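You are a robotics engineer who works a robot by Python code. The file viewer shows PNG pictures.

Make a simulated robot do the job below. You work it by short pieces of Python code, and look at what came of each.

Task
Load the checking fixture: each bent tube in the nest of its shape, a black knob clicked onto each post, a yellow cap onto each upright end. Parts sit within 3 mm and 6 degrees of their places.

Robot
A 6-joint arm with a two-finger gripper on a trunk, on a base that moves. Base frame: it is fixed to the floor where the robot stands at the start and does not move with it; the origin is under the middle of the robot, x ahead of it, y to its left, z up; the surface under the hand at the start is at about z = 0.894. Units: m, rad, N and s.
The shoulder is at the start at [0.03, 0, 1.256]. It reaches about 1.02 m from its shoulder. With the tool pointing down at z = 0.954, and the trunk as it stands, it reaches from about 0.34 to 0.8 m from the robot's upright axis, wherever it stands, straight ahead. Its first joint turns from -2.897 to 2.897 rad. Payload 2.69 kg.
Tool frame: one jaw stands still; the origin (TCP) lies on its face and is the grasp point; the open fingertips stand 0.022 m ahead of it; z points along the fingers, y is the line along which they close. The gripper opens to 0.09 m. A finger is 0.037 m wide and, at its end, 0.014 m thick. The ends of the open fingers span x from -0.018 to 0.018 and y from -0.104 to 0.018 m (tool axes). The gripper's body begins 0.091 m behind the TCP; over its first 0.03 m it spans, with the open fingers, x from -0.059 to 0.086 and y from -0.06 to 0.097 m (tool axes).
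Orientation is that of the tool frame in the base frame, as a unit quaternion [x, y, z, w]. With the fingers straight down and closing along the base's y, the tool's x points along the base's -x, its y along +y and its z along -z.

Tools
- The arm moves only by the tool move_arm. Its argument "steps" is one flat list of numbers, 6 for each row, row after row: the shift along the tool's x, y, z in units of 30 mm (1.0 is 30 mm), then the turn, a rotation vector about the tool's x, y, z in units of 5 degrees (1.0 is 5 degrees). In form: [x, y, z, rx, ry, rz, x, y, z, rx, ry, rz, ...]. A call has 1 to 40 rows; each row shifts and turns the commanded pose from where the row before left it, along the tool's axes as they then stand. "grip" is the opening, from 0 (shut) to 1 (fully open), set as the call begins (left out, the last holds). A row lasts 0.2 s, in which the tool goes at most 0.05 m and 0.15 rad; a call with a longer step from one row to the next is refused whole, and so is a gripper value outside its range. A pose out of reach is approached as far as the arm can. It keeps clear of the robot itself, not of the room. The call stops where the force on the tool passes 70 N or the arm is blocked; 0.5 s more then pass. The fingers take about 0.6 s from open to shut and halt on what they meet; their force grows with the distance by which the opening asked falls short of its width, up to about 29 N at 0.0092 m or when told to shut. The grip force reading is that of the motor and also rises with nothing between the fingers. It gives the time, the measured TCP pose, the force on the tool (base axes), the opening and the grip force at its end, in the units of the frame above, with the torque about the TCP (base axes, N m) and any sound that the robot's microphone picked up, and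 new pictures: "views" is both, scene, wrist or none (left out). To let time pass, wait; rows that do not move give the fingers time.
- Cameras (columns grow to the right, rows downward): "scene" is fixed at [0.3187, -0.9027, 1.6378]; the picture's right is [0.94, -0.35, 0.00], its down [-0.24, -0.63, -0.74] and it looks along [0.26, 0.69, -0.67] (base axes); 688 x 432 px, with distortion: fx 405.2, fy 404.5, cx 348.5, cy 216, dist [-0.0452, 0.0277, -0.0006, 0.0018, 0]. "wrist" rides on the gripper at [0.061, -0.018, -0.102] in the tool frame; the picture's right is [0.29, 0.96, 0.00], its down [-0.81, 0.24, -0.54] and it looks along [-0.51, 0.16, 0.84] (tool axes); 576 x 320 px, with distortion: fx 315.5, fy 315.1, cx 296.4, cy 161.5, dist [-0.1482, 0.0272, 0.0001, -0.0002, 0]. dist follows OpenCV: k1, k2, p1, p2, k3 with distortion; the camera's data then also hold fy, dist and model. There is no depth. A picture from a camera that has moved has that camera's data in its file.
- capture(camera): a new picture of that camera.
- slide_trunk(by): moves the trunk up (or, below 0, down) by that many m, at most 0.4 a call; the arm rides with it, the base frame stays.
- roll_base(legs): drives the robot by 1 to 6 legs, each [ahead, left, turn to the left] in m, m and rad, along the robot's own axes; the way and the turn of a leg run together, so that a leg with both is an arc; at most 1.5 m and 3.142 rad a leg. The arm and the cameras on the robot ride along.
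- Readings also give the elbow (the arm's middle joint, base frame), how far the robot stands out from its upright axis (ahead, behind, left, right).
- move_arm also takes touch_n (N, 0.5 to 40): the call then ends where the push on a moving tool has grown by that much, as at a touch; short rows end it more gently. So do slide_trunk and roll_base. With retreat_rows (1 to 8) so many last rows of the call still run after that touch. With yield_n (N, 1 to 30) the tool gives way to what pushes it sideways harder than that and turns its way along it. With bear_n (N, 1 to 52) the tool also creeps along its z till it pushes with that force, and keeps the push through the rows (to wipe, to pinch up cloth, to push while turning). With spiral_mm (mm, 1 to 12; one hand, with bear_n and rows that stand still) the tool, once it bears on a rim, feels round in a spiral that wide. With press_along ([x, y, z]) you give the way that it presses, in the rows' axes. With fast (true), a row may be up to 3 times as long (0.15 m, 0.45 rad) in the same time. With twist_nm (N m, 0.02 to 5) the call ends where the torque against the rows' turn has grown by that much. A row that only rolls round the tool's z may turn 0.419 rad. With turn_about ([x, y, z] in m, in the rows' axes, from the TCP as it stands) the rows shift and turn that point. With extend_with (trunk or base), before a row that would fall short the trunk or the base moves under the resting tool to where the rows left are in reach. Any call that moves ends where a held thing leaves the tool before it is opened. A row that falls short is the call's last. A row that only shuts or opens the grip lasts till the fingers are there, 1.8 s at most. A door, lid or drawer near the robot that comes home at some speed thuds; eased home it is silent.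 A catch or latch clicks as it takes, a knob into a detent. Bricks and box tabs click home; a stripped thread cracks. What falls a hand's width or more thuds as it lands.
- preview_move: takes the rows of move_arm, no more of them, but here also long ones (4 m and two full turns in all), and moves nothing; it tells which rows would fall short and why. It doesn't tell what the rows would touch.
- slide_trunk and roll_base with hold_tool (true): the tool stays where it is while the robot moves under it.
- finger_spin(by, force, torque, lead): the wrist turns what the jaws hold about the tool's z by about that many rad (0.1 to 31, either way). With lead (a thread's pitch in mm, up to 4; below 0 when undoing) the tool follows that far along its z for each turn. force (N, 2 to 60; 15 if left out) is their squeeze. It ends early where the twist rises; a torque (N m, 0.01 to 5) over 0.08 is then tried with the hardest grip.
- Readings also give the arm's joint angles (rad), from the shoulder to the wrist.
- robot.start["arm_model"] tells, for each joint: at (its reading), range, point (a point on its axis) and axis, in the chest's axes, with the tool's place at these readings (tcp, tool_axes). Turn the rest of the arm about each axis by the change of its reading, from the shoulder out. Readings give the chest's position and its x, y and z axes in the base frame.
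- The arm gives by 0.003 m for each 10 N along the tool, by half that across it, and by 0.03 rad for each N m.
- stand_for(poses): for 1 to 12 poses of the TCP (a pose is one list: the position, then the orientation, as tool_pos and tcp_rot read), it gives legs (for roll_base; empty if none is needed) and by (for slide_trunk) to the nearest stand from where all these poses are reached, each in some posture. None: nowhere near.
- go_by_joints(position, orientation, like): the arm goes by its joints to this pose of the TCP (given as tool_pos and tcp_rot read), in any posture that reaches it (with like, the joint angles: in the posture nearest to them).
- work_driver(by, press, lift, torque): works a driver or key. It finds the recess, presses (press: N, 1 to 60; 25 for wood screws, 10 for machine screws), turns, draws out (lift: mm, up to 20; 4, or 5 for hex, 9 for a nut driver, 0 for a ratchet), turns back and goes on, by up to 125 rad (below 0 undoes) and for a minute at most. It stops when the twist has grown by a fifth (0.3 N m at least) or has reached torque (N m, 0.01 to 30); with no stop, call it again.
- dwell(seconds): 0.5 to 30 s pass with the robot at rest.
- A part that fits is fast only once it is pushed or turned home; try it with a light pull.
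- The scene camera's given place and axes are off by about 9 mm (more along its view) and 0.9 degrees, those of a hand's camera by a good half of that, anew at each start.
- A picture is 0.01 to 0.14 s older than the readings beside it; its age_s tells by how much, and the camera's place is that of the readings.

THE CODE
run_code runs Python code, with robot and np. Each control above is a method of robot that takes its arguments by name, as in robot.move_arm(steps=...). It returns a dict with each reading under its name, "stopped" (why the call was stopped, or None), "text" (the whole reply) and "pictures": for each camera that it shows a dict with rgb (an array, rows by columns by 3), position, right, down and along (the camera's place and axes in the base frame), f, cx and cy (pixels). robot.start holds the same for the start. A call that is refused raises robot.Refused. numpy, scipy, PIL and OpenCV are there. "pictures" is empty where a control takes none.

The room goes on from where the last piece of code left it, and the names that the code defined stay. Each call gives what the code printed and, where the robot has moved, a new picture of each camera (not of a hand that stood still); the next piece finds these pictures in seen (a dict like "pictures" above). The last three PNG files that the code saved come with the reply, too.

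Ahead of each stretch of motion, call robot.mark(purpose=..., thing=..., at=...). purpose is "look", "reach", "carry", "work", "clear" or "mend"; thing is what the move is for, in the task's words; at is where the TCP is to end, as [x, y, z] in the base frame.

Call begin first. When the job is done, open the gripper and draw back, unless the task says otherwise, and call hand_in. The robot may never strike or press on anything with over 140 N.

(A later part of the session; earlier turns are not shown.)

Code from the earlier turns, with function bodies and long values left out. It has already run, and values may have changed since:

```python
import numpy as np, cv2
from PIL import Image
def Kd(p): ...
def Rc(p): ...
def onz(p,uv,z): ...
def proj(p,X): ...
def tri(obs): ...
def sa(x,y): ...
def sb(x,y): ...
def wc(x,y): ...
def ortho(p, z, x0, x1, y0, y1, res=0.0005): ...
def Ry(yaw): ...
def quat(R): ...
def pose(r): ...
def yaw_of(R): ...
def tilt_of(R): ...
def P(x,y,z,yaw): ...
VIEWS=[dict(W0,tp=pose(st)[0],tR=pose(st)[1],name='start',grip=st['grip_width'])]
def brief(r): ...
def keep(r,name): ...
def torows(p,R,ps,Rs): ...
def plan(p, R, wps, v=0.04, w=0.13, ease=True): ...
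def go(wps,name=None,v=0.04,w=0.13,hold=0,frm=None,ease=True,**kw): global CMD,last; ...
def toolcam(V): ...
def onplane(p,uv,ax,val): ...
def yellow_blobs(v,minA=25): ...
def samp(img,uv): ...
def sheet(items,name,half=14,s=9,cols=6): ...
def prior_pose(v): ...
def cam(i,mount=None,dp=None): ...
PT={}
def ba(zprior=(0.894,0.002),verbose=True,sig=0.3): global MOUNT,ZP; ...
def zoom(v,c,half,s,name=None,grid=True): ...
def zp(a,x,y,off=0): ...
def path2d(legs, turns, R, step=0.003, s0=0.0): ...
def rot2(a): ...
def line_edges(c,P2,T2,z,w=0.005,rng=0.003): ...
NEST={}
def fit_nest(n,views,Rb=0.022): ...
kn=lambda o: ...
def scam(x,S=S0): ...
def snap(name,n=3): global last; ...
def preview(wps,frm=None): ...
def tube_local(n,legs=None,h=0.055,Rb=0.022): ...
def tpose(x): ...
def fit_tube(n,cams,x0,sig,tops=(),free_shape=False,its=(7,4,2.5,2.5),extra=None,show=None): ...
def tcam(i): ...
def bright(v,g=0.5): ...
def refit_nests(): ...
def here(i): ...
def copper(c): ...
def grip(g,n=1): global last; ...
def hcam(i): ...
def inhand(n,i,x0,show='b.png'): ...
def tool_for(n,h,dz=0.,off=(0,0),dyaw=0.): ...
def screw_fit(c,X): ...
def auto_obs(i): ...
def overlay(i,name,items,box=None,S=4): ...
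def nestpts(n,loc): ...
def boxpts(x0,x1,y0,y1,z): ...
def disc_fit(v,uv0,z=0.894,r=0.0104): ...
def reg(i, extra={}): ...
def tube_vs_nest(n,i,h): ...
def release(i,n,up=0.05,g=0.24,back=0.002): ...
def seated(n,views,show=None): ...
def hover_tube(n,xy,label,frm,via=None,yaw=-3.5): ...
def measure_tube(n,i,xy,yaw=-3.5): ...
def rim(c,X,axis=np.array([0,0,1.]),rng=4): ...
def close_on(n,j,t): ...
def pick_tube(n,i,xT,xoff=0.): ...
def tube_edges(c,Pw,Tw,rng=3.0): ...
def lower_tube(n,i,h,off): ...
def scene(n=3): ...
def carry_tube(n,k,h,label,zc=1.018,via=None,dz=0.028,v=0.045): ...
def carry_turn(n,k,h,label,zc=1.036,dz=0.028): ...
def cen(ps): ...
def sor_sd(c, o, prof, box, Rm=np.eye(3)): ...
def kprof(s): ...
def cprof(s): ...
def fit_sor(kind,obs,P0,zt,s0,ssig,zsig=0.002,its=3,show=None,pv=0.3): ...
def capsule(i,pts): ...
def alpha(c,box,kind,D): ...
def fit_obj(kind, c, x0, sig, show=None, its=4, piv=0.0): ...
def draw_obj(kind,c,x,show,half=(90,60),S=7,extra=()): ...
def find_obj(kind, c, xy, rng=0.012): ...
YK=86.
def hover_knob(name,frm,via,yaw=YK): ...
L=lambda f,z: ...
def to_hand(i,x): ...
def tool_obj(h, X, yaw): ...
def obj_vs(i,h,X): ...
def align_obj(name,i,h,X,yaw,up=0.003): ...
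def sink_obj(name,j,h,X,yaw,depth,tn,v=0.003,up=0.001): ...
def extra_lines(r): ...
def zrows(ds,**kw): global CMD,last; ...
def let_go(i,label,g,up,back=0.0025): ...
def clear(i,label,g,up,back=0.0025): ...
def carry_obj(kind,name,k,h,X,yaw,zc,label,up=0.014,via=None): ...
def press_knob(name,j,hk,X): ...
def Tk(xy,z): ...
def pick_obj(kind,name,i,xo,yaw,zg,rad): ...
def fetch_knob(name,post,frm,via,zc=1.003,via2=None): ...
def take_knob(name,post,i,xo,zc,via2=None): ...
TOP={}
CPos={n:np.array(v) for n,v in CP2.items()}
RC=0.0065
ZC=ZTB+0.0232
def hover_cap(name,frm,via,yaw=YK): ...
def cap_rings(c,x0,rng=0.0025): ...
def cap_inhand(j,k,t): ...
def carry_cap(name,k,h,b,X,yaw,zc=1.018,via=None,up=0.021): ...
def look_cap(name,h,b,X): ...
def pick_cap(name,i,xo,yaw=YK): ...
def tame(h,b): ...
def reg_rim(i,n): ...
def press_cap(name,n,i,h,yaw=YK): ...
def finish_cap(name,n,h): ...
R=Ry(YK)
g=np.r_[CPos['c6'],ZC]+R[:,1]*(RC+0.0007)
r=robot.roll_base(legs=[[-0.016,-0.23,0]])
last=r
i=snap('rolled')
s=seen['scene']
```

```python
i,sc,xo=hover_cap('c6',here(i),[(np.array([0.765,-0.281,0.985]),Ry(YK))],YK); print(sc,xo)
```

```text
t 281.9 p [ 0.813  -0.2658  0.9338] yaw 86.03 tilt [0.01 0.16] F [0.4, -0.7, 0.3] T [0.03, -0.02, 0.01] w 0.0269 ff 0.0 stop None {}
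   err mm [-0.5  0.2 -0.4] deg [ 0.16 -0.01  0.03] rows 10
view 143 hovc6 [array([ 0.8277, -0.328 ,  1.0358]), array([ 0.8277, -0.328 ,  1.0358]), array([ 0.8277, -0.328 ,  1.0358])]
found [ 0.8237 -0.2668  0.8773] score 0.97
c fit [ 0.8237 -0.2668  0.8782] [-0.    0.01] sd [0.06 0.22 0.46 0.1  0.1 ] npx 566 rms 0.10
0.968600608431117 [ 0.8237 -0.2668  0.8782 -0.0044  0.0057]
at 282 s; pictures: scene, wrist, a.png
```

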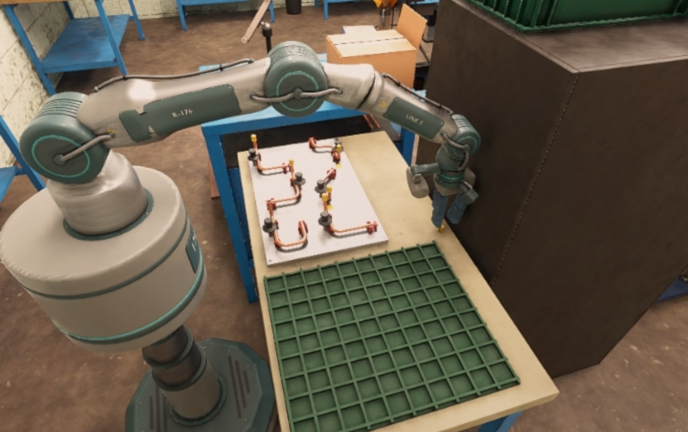

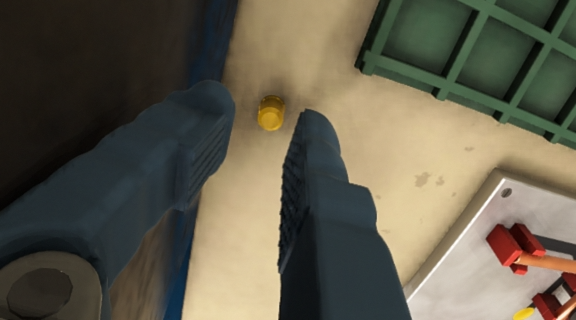

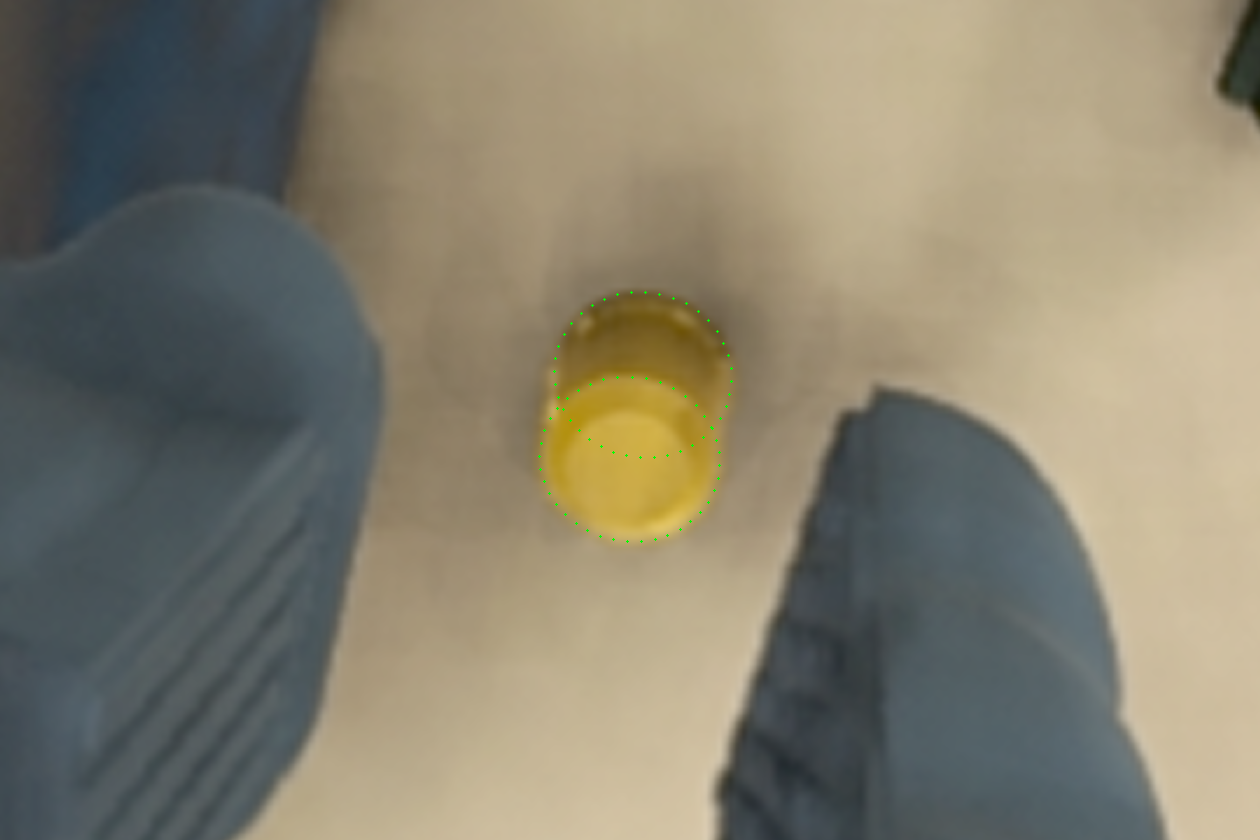

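```python
tc=onz(cam(i),[(357,68)],0.885); print('tray corner',tc)
assert tc[0]<0.792 or tc[1]<-0.292
k,h,b=pick_cap('c6',i,xo,YK); h=tame(h,b); print(h)
```

```text
tray corner [ 0.7858 -0.2999  0.885 ]
t 283.9 p [ 0.816  -0.2662  0.9033] yaw 86.03 tilt [0.01 0.16] F [0.3, 0.3, -0.6] T [0.01, -0.02, 0.04] w 0.0269 ff 0.1 stop None {}
   err mm [0.  0.1 0.6] deg [ 0.16 -0.01  0.03] rows 9
view 144 atc6 [array([ 0.8302, -0.3286,  1.0056]), array([ 0.8302, -0.3286,  1.0056]), array([ 0.8302, -0.3286,  1.0056])]
obs 144 [('sc4', array([1. , 0.9]))]
reg 144 [ 0.31 -0.03 -0.58] [-0.   -0.02 -0.  ] pts 1 edges 0 rms 0.01
c fit [ 0.8239 -0.2671  0.8779] [0.   0.01] sd [0.07 0.31 0.48 0.1  0.1 ] npx 384 rms 0.09
in hand frame [-0.0003 -0.0076 -0.0247  0.0529  0.1411]
t 284.5 p [ 0.8158 -0.2661  0.9037] yaw 86.03 tilt [-0.34 -0.31] F [0.5, 0.2, 0.4] T [0.0, 0.01, 0.03] w 0.0117 ff 29.4 stop None {'mean force': [0.25, -0.18, 0.22]}
view 145 grc6 [array([ 0.83  , -0.3272,  1.0059]), array([ 0.83  , -0.3272,  1.0059]), array([ 0.83  , -0.3272,  1.0059])]
c fit [-0.0003 -0.0076 -0.0247] [0.01 0.  ] sd [0.15 0.07 0.2  0.1  0.1 ] npx 387 rms 0.09
top [-0.08 -7.58] 0.17 lip [-1.83 -8.18] 0.06
top [-0.38 -5.65] 0.20 lip [-0.03 -5.35] 0.09
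cap in hand [ 0.0018 -0.0046 -0.0247  3.1636 -7.3817]
[ 0.0018 -0.0053 -0.0247  0.7909 -2.    ]
at 285 s; pictures: scene, wrist, a.png, c.png
```

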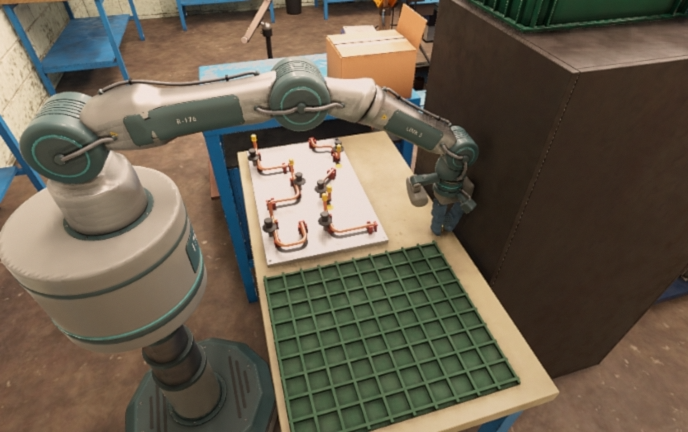

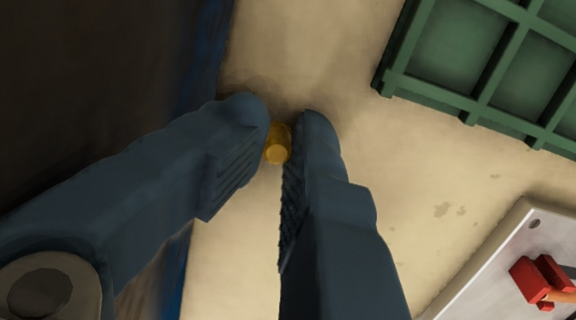

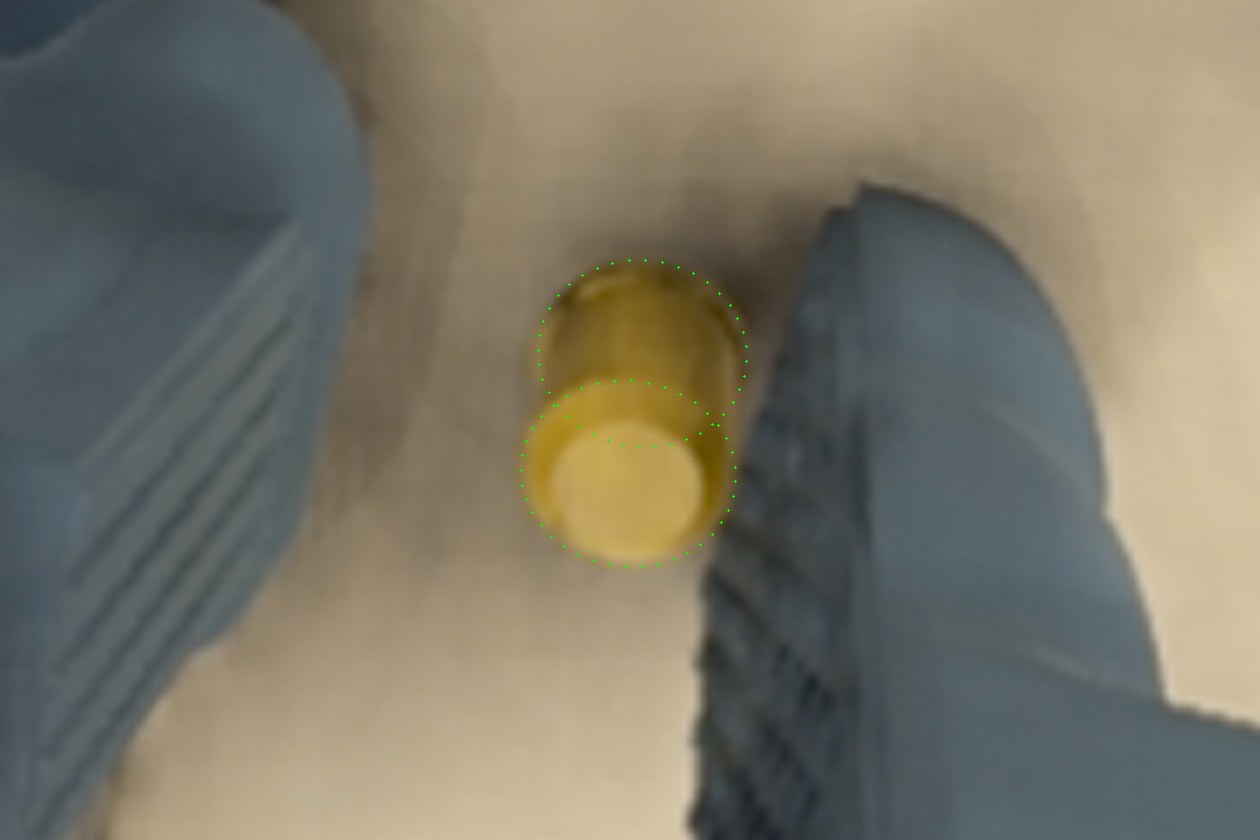

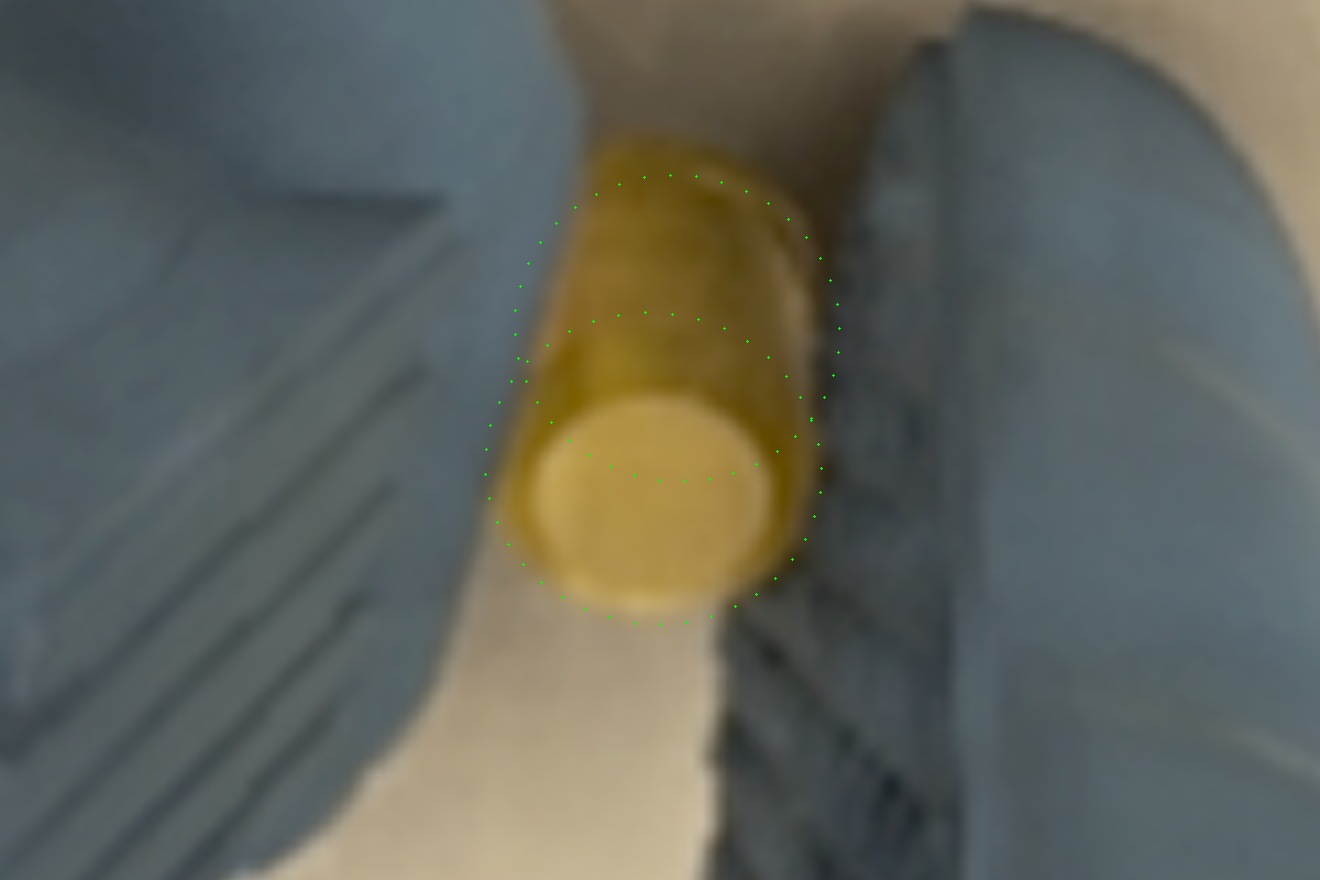

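```python
h=np.r_[-0.0005,-0.0056,-0.0247,0.3,0.0]; draw_obj('c',hcam(k),h,'c.png',half=(60,40),S=11)
```

```text
at 285 s; pictures: c.png
```

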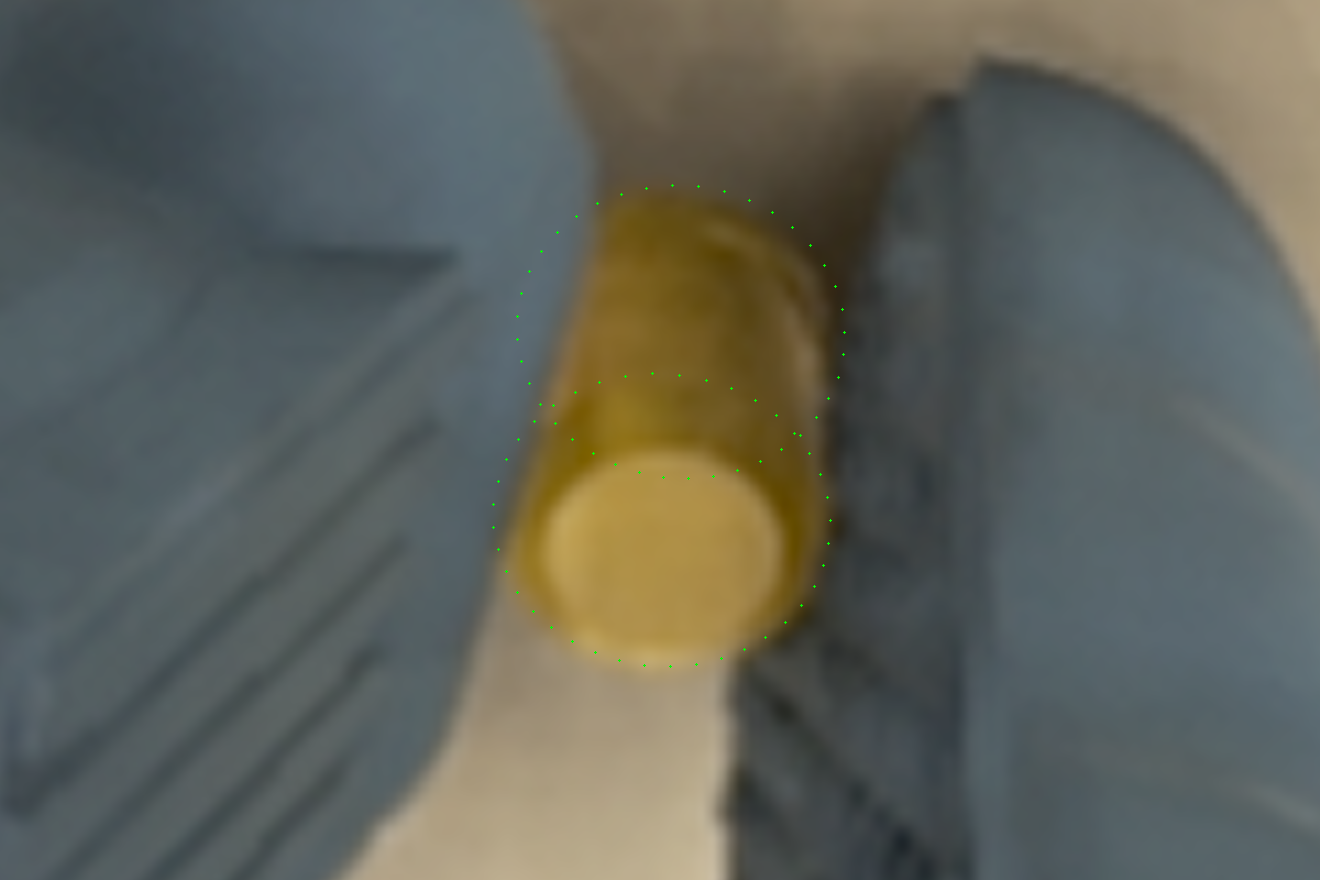

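```python
h=np.r_[-0.0002,-0.0056,-0.0244,0.3,0.0]; b=cap_rings(hcam(k),h)
i=carry_cap('c6',k,h,b,TOP['U'],YK)
```

```text
top [-0.55 -5.65] 0.20 lip [-0.15 -5.4 ] 0.09
t 288.2 p [ 0.405  -0.0944  1.0095] yaw 85.87 tilt [ 0.4 -0.1] F [-0.5, -0.2, 0.5] T [-0.01, -0.03, -0.02] w 0.0117 ff 28.2 stop None {}
   err mm [-0.4  0.4 -0.4] deg [-0.07 -0.1  -0.13] rows 15
view 146 ovc6 [array([ 0.4176, -0.1568,  1.1122]), array([ 0.4176, -0.1568,  1.1122]), array([ 0.4176, -0.1568,  1.1122])]
obs 146 [('dJ', array([-0.2, -0.1]), 60), ('dLl', array([ 0.1, -0.2]), 43), ('dU', array([-0.4, -0.2]), 28)]
reg 146 [-0.21  0.05  0.08] [-0.02  0.01  0.02] pts 3 edges 35 rms 0.26
top [-0.4 -5.4] 0.22 lip [-1.3  -5.75] 0.24
slip mm [0.15 0.25] [-1.15 -0.35]
held thing vs target mm [-0.86  0.12 20.6 ] lean deg [-0.12  0.08]
at 288 s; pictures: scene, wrist, b.png
```

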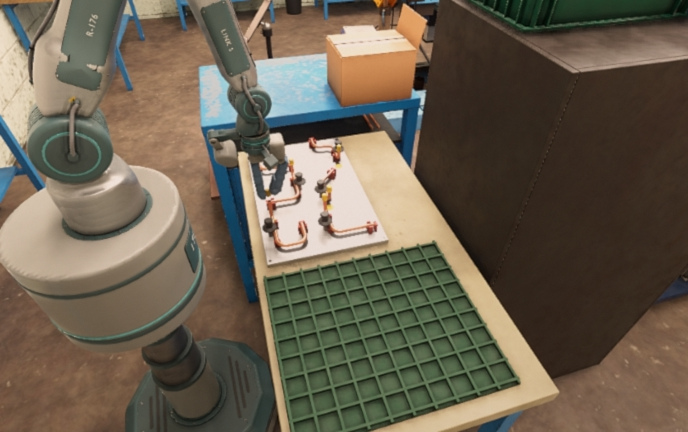

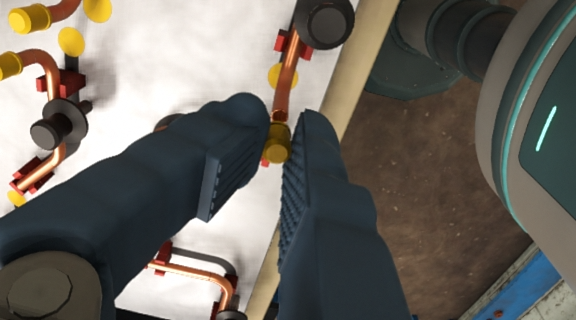

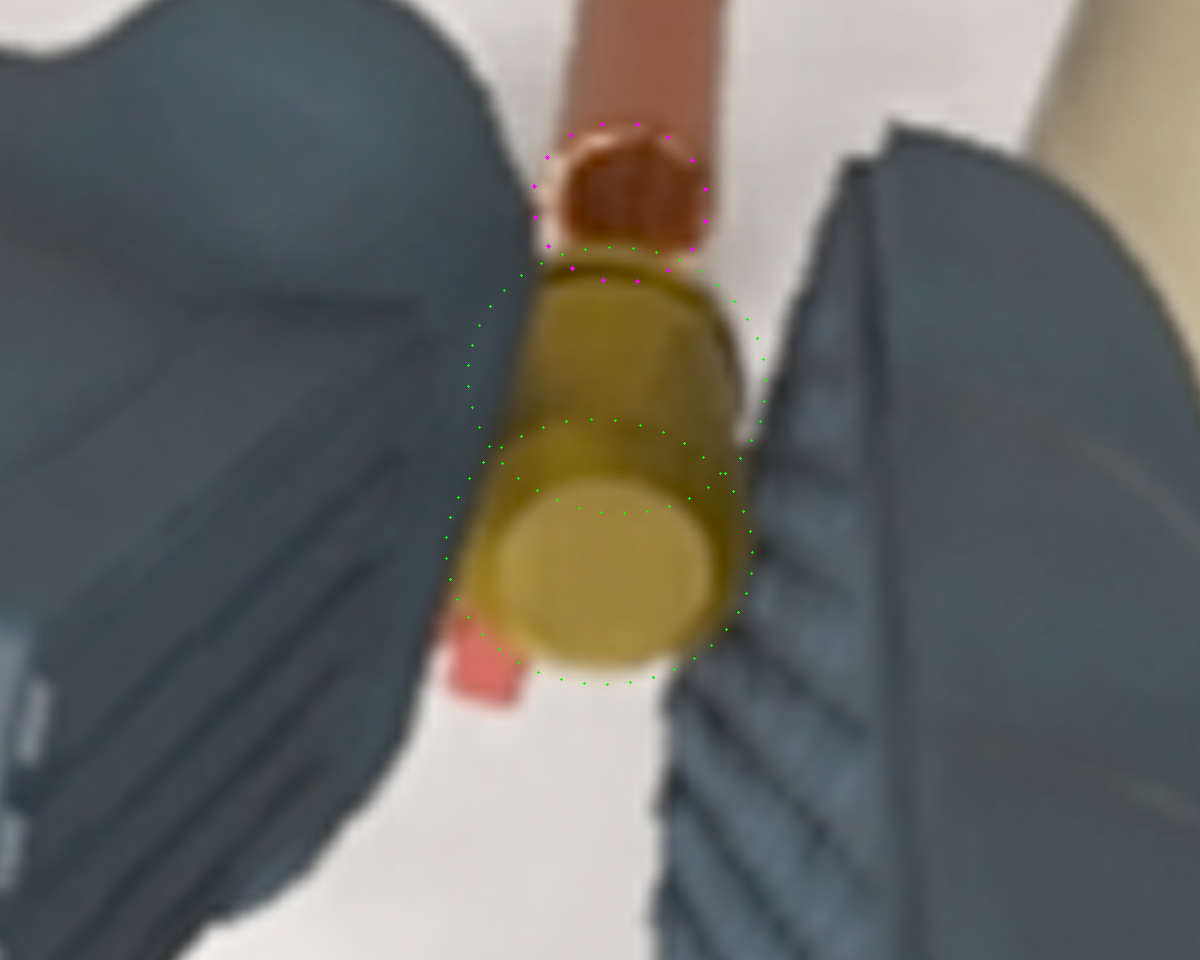

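```python
i2,ok=press_cap('c6','U',i,h,YK); print(ok)
```

```text
rim off px [1.65 0.75] 0.57
obs 146 [('dJ', array([0. , 0.1]), 60), ('dLl', array([ 0.3, -0. ]), 43), ('dU', array([-0.1, -0.1]), 28)]
reg 146 [ 0.23 -0.1  -0.13] [0.04 0.07 0.07] pts 4 edges 35 rms 0.74
held thing vs target mm [-0.44  0.   20.39] lean deg [-0.05  0.02]
t 289.3 p [ 0.4061 -0.0954  0.9922] yaw 85.87 tilt [ 0.4 -0.1] F [-0.5, -0.6, -0.4] T [-0.01, 0.02, 0.01] w 0.0117 ff 29.4 stop None {}
   err mm [ 0.7 -0.6 -0.7] deg [-0.07 -0.1  -0.13] rows 5
view 147 nearc6 [array([ 0.4193, -0.156 ,  1.094 ]), array([ 0.4193, -0.156 ,  1.094 ]), array([ 0.4193, -0.156 ,  1.094 ])]
obs 147 [('dJ', array([-0.5,  0.7]), 60), ('dLl', array([-0.4,  0.5]), 48), ('dU', array([-1.5,  0.1]), 28)]
reg 147 [-0.81 -0.49  0.61] [-0.    0.02 -0.01] pts 3 edges 36 rms 0.32
held thing vs target mm [-0.15 -0.53  3.38] lean deg [-0.06  0.08]
t 291.6 p [ 0.405  -0.0932  0.9753] yaw 86.19 tilt [0.09 0.24] F [-1.9, 0.9, 1.5] T [0.03, 0.1, 0.01] w 0.0117 ff 29.0 stop stopped in row 9: the force on the tool changed by as much as was asked; the commanded pose now lies on the row's line, as far along as the tool got {'heard': 'snap'}
   err mm [-0.4  1.6  6.4] deg [0.26 0.21 0.19] rows 9
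   >> heard: snap
view 148 onc6 [array([ 0.4189, -0.1565,  1.0782]), array([ 0.4189, -0.1565,  1.0782]), array([ 0.4189, -0.1565,  1.0782])]
obs 148 [('dJ', array([1.3, 1.4]), 59), ('dLl', array([1.4, 1.3]), 46), ('dU', array([0.8, 1.3]), 37)]
reg 148 [ 0.55 -0.88  0.3 ] [ 0.01 -0.01  0.04] pts 3 edges 36 rms 0.37
held thing vs target mm [  0.02   0.34 -13.12] lean deg [ 0.14 -0.23]
top [-0.45 -5.3 ] 0.21 lip [-1.2  -5.75] 0.21
False
at 292 s; pictures: scene, wrist, a.png
```

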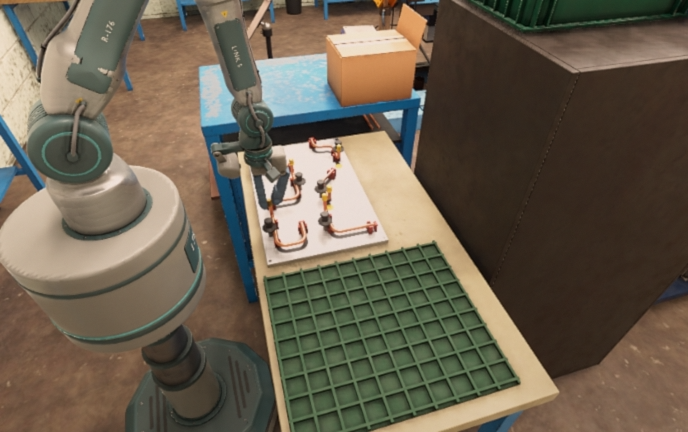

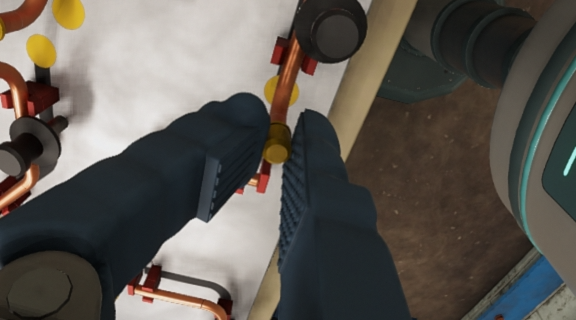

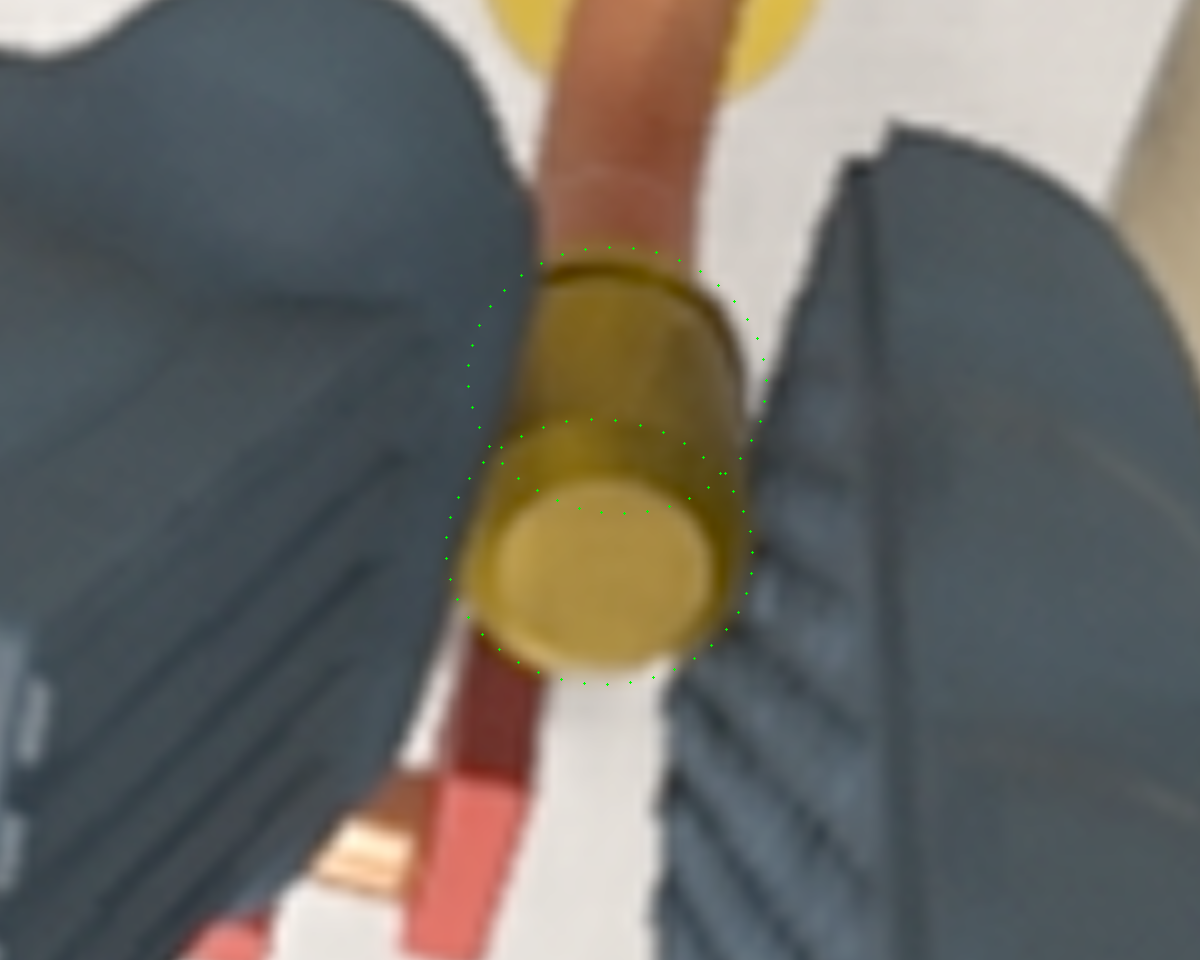

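```python
e=obj_vs(i2,h,TOP['U'])
tot=0.0025+max(0,last['contact_force'][2])*0.0003
r=zrows([-tot/2,-tot/2,0,0,0]); i3=snap('pullc6'); reg(i3); e2=obj_vs(i3,h,TOP['U']); print(r['mean force'],(e2-e)[2])
```

```text
held thing vs target mm [  0.02   0.34 -13.12] lean deg [ 0.14 -0.23]
t 292.6 p [ 0.4053 -0.0953  0.9764] yaw 86.19 tilt [0.09 0.24] F [-2.3, -2.6, -3.2] T [0.02, 0.07, 0.01] w 0.0117 ff 28.9 stop None {'mean force': [-1.9, -1.77, -3.86]}
   >> mean force: [-1.9, -1.77, -3.86]
view 149 pullc6 [array([ 0.4196, -0.1581,  1.0795]), array([ 0.4196, -0.1581,  1.0795]), array([ 0.4196, -0.1581,  1.0795])]
obs 149 [('dJ', array([ 0.9, -0. ]), 59), ('dLl', array([ 1.1, -0.3]), 48), ('dU', array([ 1. , -0.3]), 37)]
reg 149 [0.52 0.17 0.21] [-0.01 -0.01  0.01] pts 3 edges 35 rms 0.33
held thing vs target mm [  0.46  -0.42 -11.98] lean deg [ 0.17 -0.27]
[-1.9, -1.77, -3.86] 0.0011418306302632963
at 293 s; pictures: scene, wrist
```

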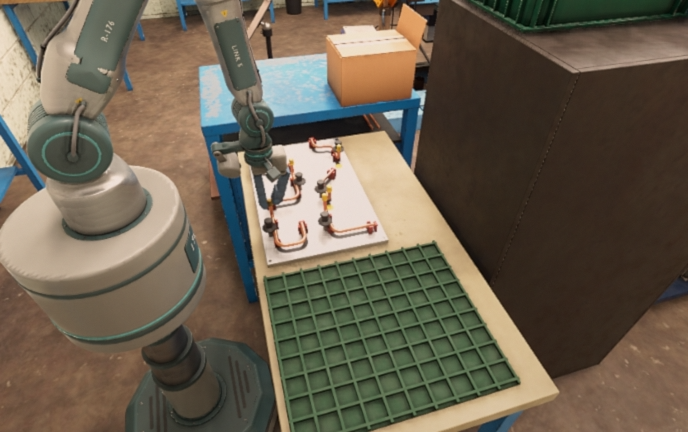

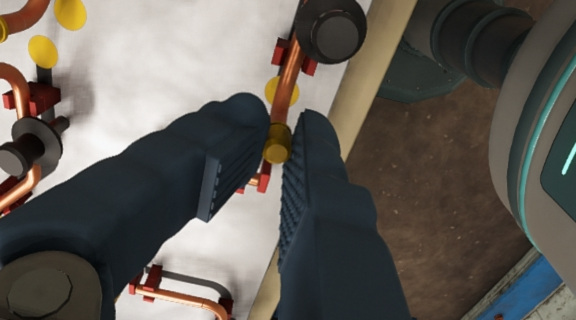

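```python
i=finish_cap('c6','U',h)
```

```text
t 293.4 p [ 0.4061 -0.0949  0.9752] yaw 86.35 tilt [0.25 0.24] F [-1.5, 0.7, 1.9] T [0.03, 0.04, 0.02] w 0.0117 ff 28.8 stop None {}
view 150 setc6 [array([ 0.4199, -0.157 ,  1.0773]), array([ 0.4199, -0.157 ,  1.0773]), array([ 0.4199, -0.157 ,  1.0773])]
obs 150 [('dJ', array([0.5, 0.2]), 59), ('dLl', array([0.5, 0. ]), 48), ('dU', array([-0.3, -0.3]), 38)]
reg 150 [-0.17 -0.15  0.63] [0.01 0.01 0.  ] pts 3 edges 35 rms 0.31
held thing vs target mm [  0.45  -0.04 -13.29] lean deg [ 0.05 -0.24]
t 293.9 p [ 0.4063 -0.0939  0.9746] yaw 86.35 tilt [0.09 0.24] F [-1.3, 0.8, 0.5] T [-0.03, 0.04, -0.01] w 0.0265 ff 0.0 stop None {'mean force': [-1.78, 0.73, 1.2]}
t 295.1 p [ 0.4032 -0.0942  1.0096] yaw 86.35 tilt [0.09 0.24] F [-0.3, 0.2, -0.2] T [0.02, 0.02, -0.03] w 0.0265 ff 0.1 stop None {}
   err mm [-0.7  0.7 -0. ] deg [0.02 0.16 0.07] rows 3
view 151 offc6 [array([ 0.4181, -0.1572,  1.1111]), array([ 0.4181, -0.1572,  1.1111]), array([ 0.4181, -0.1572,  1.1111])]
obs 151 [('dJ', array([1.2, 0.5]), 60), ('dLl', array([1.4, 0.6]), 40), ('dU', array([0.9, 0.1]), 41)]
reg 151 [ 0.52 -0.27  0.5 ] [-0.02 -0.02  0.  ] pts 3 edges 36 rms 0.36
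top [412.24 -95.81] 0.13 lip [411.54 -96.41] 0.07
[ 0.4111 -0.0954  0.9502]
at 295 s; pictures: scene, wrist
```

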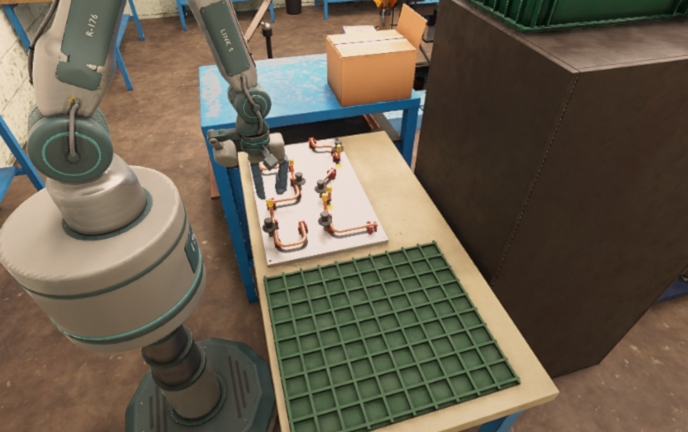

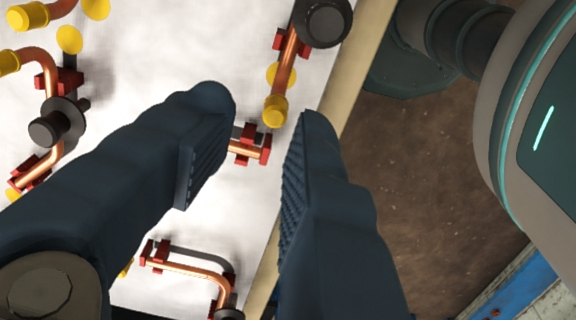

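```python
print([(j,v['name'],round(v.get('grip',-1),3)) for j,v in enumerate(VIEWS) if j>104 or v.get('grip',0)>0.06])
done={'S':None,'Ls':None,'Lm':123,'J':132,'Ll':141,'U':151}
for j,v in enumerate(VIEWS):
    if v['name']=='offc4': done['S']=j
    if v['name']=='offc2': done['Ls']=j
print(done)
tiles=[]
for n,j0 in done.items():
    row=[]
    for j in range(j0,len(VIEWS)):
        c=cam(j); X=TOP[n]+[0,0,0.004]
        if (X-c['position'])@c['along']<0.05: continue
        u=proj(c,X); vv=(X-c['position'])@Rc(c)
        if abs(vv[0]/vv[2])<1.3 and 8<u[0]<568 and 6<u[1]<314:
            px=c['rgb'][int(u[1]),int(u[0])].astype(float)
            if px[0]>px[2]+30: row.append((j,u.round(0)))
    print(n,row)
```

```text
[(0, 'start', 0.09), (105, 'offc4', 0.027), (106, 'hovc2', 0.027), (107, 'atc2', 0.027), (108, 'grc2', 0.012), (109, 'ovc2', 0.012), (110, 'nearc2', 0.012), (111, 'onc2', 0.012), (112, 'pullc2', 0.012), (113, 'setc2', 0.012), (114, 'offc2', 0.025), (115, 'hovc1', 0.025), (116, 'atc1', 0.025), (117, 'grc1', 0.012), (118, 'ovc1', 0.012), (119, 'nearc1', 0.012), (120, 'onc1', 0.012), (121, 'pullc1', 0.012), (122, 'setc1', 0.012), (123, 'offc1', 0.025), (124, 'hovc3', 0.025), (125, 'atc3', 0.025), (126, 'grc3', 0.012), (127, 'ovc3', 0.012), (128, 'nearc3', 0.012), (129, 'onc3', 0.012), (130, 'pullc3', 0.012), (131, 'setc3', 0.012), (132, 'offc3', 0.027), (133, 'hovc5', 0.027), (134, 'atc5', 0.027), (135, 'grc5', 0.011), (136, 'ovc5', 0.011), (137, 'nearc5', 0.011), (138, 'onc5', 0.011), (139, 'pullc5', 0.011), (140, 'setc5', 0.011), (141, 'offc5', 0.027), (142, 'rolled', 0.027), (143, 'hovc6', 0.027), (144, 'atc6', 0.027), (145, 'grc6', 0.012), (146, 'ovc6', 0.012), (147, 'nearc6', 0.012), (148, 'onc6', 0.012), (149, 'pullc6', 0.012), (150, 'setc6', 0.012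), (151, 'offc6', 0.026)]
{'S': 105, 'Ls': 114, 'Lm': 123, 'J': 132, 'Ll': 141, 'U': 151}
S [(105, array([274., 126.])), (118, array([ 13., 102.])), (123, array([  9., 104.]))]
Ls [(114, array([276., 118.]))]
Lm [(123, array([276., 120.])), (127, array([434., 265.])), (128, array([441., 285.])), (129, array([453., 304.])), (130, array([451., 302.])), (131, array([452., 303.])), (132, array([432., 264.])), (136, array([411., 296.])), (141, array([410., 296.]))]
J [(132, array([274., 118.])), (136, array([261., 174.])), (137, array([262., 193.])), (138, array([256., 215.])), (139, array([257., 215.])), (140, array([256., 216.])), (141, array([260., 175.]))]
Ll [(141, array([276., 120.])), (146, array([16., 24.])), (151, array([14., 21.]))]
U [(151, array([277., 119.]))]
at 295 s; pictures: none, as the robot has not moved
```

```python
Image.fromarray(cv2.resize(VIEWS[0]['rgb'],None,fx=2,fy=2)).save('a.png')
print({k:v for k,v in PT.items() if k[0]=='p'})
```

```text
{'pJ': array([ 0.5644, -0.0412,  0.9327]), 'pLl': array([ 0.5347, -0.1693,  0.9328]), 'pLm': array([0.5174, 0.0125, 0.9327]), 'pLs': array([0.4152, 0.1758, 0.9327]), 'pS': array([0.6766, 0.1308, 0.9327]), 'pU': array([ 0.3963, -0.1438,  0.9327])}
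at 295 s; pictures: a.png
```

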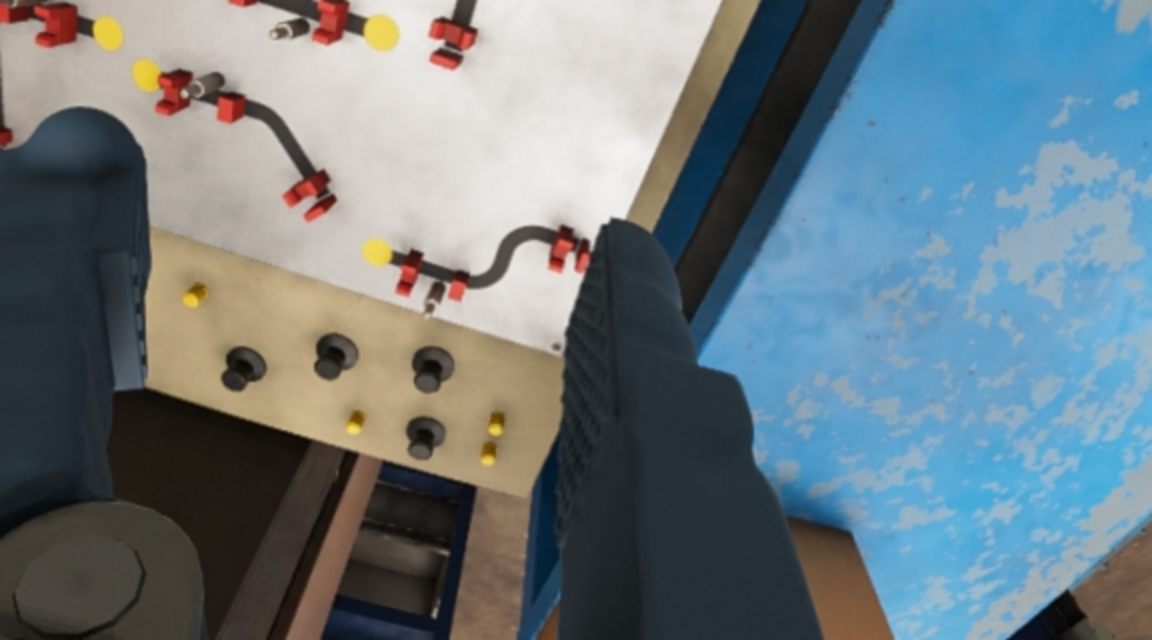

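```python
mask=np.ones((320,576),np.uint8)
cv2.fillPoly(mask,[np.array([(300,108),(330,118),(350,183),(372,188),(410,320),(276,320),(280,180)]),np.array([(0,70),(40,52),(72,72),(76,195),(58,250),(102,285),(102,320),(0,320)])],0)
mask[0]=mask[-1]=0; mask[:,0]=mask[:,-1]=0
DT=cv2.distanceTransform(mask,cv2.DIST_L2,3)
tcam_=toolcam(cam(i))
feat=[TOP[n]+[0,0,0.0] for n in TOP]+[np.r_[PT['p'+n][:2],0.945] for n in TOP]
feat=np.array(feat); p0=here(i)[0]; res=[]
for yw in range(56,117,5):
    R=Ry(yw)
    for x in np.arange(0.40,0.58,0.01):
        for y in np.arange(-0.30,0.02,0.01):
            for z in np.arange(1.06,1.27,0.02):
                p=np.array([x,y,z]); Xt=(feat-p)@R
                vv=(Xt-tcam_['position'])@Rc(tcam_)
                if (np.abs(vv[:,0]/vv[:,2])>1.2).any() or (np.abs(vv[:,1]/vv[:,2])>0.7).any(): continue
                u=proj(tcam_,Xt); ui=np.clip(u.round().astype(int),0,[575,319]); m=DT[ui[:,1],ui[:,0]]
                if m.min()>10: res.append((np.linalg.norm(p-p0)+abs(yw-86)*0.002,yw,x,y,z,m.min()))
res.sort(); print(len(res)); print(np.array(res[:12]).round(3))
```

```text
724
[[ 0.156 81.     0.41  -0.16   1.14  10.505]
 [ 0.17  81.     0.41  -0.15   1.16  14.325]
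 [ 0.174 81.     0.4   -0.16   1.16  10.919]
 [ 0.174 81.     0.41  -0.16   1.16  14.739]
 [ 0.178 81.     0.4   -0.17   1.16  14.739]
 [ 0.178 81.     0.41  -0.17   1.16  13.37 ]
 [ 0.183 81.     0.4   -0.18   1.16  15.28 ]
 [ 0.183 81.     0.41  -0.18   1.16  12.289]
 [ 0.187 86.     0.42  -0.17   1.18  10.505]
 [ 0.188 81.     0.4   -0.19   1.16  11.46 ]
 [ 0.188 96.     0.5   -0.14   1.14  10.505]
 [ 0.188 81.     0.41  -0.19   1.16  10.919]]
at 295 s; pictures: none, as the robot has not moved
```

```python
pe=np.array([0.415,-0.16,1.16]); Re=Ry(81); p0,R0_=here(i)
wps=[(p0+[0,0,0.03],R0_),(pe,Re)]
txt=robot.preview_move(steps=torows(p0,R0_,[w[0] for w in wps],[w[1] for w in wps]))['text']; print(txt)
assert 'every row' in txt
robot.mark(purpose='clear',thing='checking fixture',at=list(pe))
go(wps,frm=(p0,R0_),v=0.04,hold=1,grip=1.0); ie=snap('end',6); reg(ie)
Image.fromarray(cv2.resize(VIEWS[ie]['rgb'][:, :400],None,fx=3.5,fy=3.5,interpolation=cv2.INTER_CUBIC)).save('a.png')
s=scene(6); Image.fromarray(cv2.resize(s[120:280,220:420],None,fx=6,fy=6,interpolation=cv2.INTER_CUBIC)).save('b.png')
```

```text
every row is in reach
t 297.4 p [ 0.414  -0.1596  1.1613] yaw 81.08 tilt [ 0.48 -0.04] F [-0.2, -0.2, 0.7] T [0.01, 0.03, 0.01] w 0.0895 ff 0.0 stop None {}
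   err mm [-1.   0.4  1.3] deg [-0.04 -0.48  0.08] rows 7
view 152 end [array([ 0.4222, -0.2225,  1.2635]), array([ 0.4222, -0.2225,  1.2635]), array([ 0.4222, -0.2225,  1.2635]), array([ 0.4222, -0.2225,  1.2635]), array([ 0.4222, -0.2225,  1.2635]), array([ 0.4222, -0.2225,  1.2635])]
obs 152 [('dLl', array([-0.1,  0.2]), 37), ('dS', array([0.1, 0. ]), 32), ('dU', array([-0. , -0.1]), 45)]
reg 152 [-0.07 -0.06  0.06] [ 0.02  0.   -0.03] pts 3 edges 83 rms 0.13
at 297 s; pictures: scene, wrist, a.png, b.png
```

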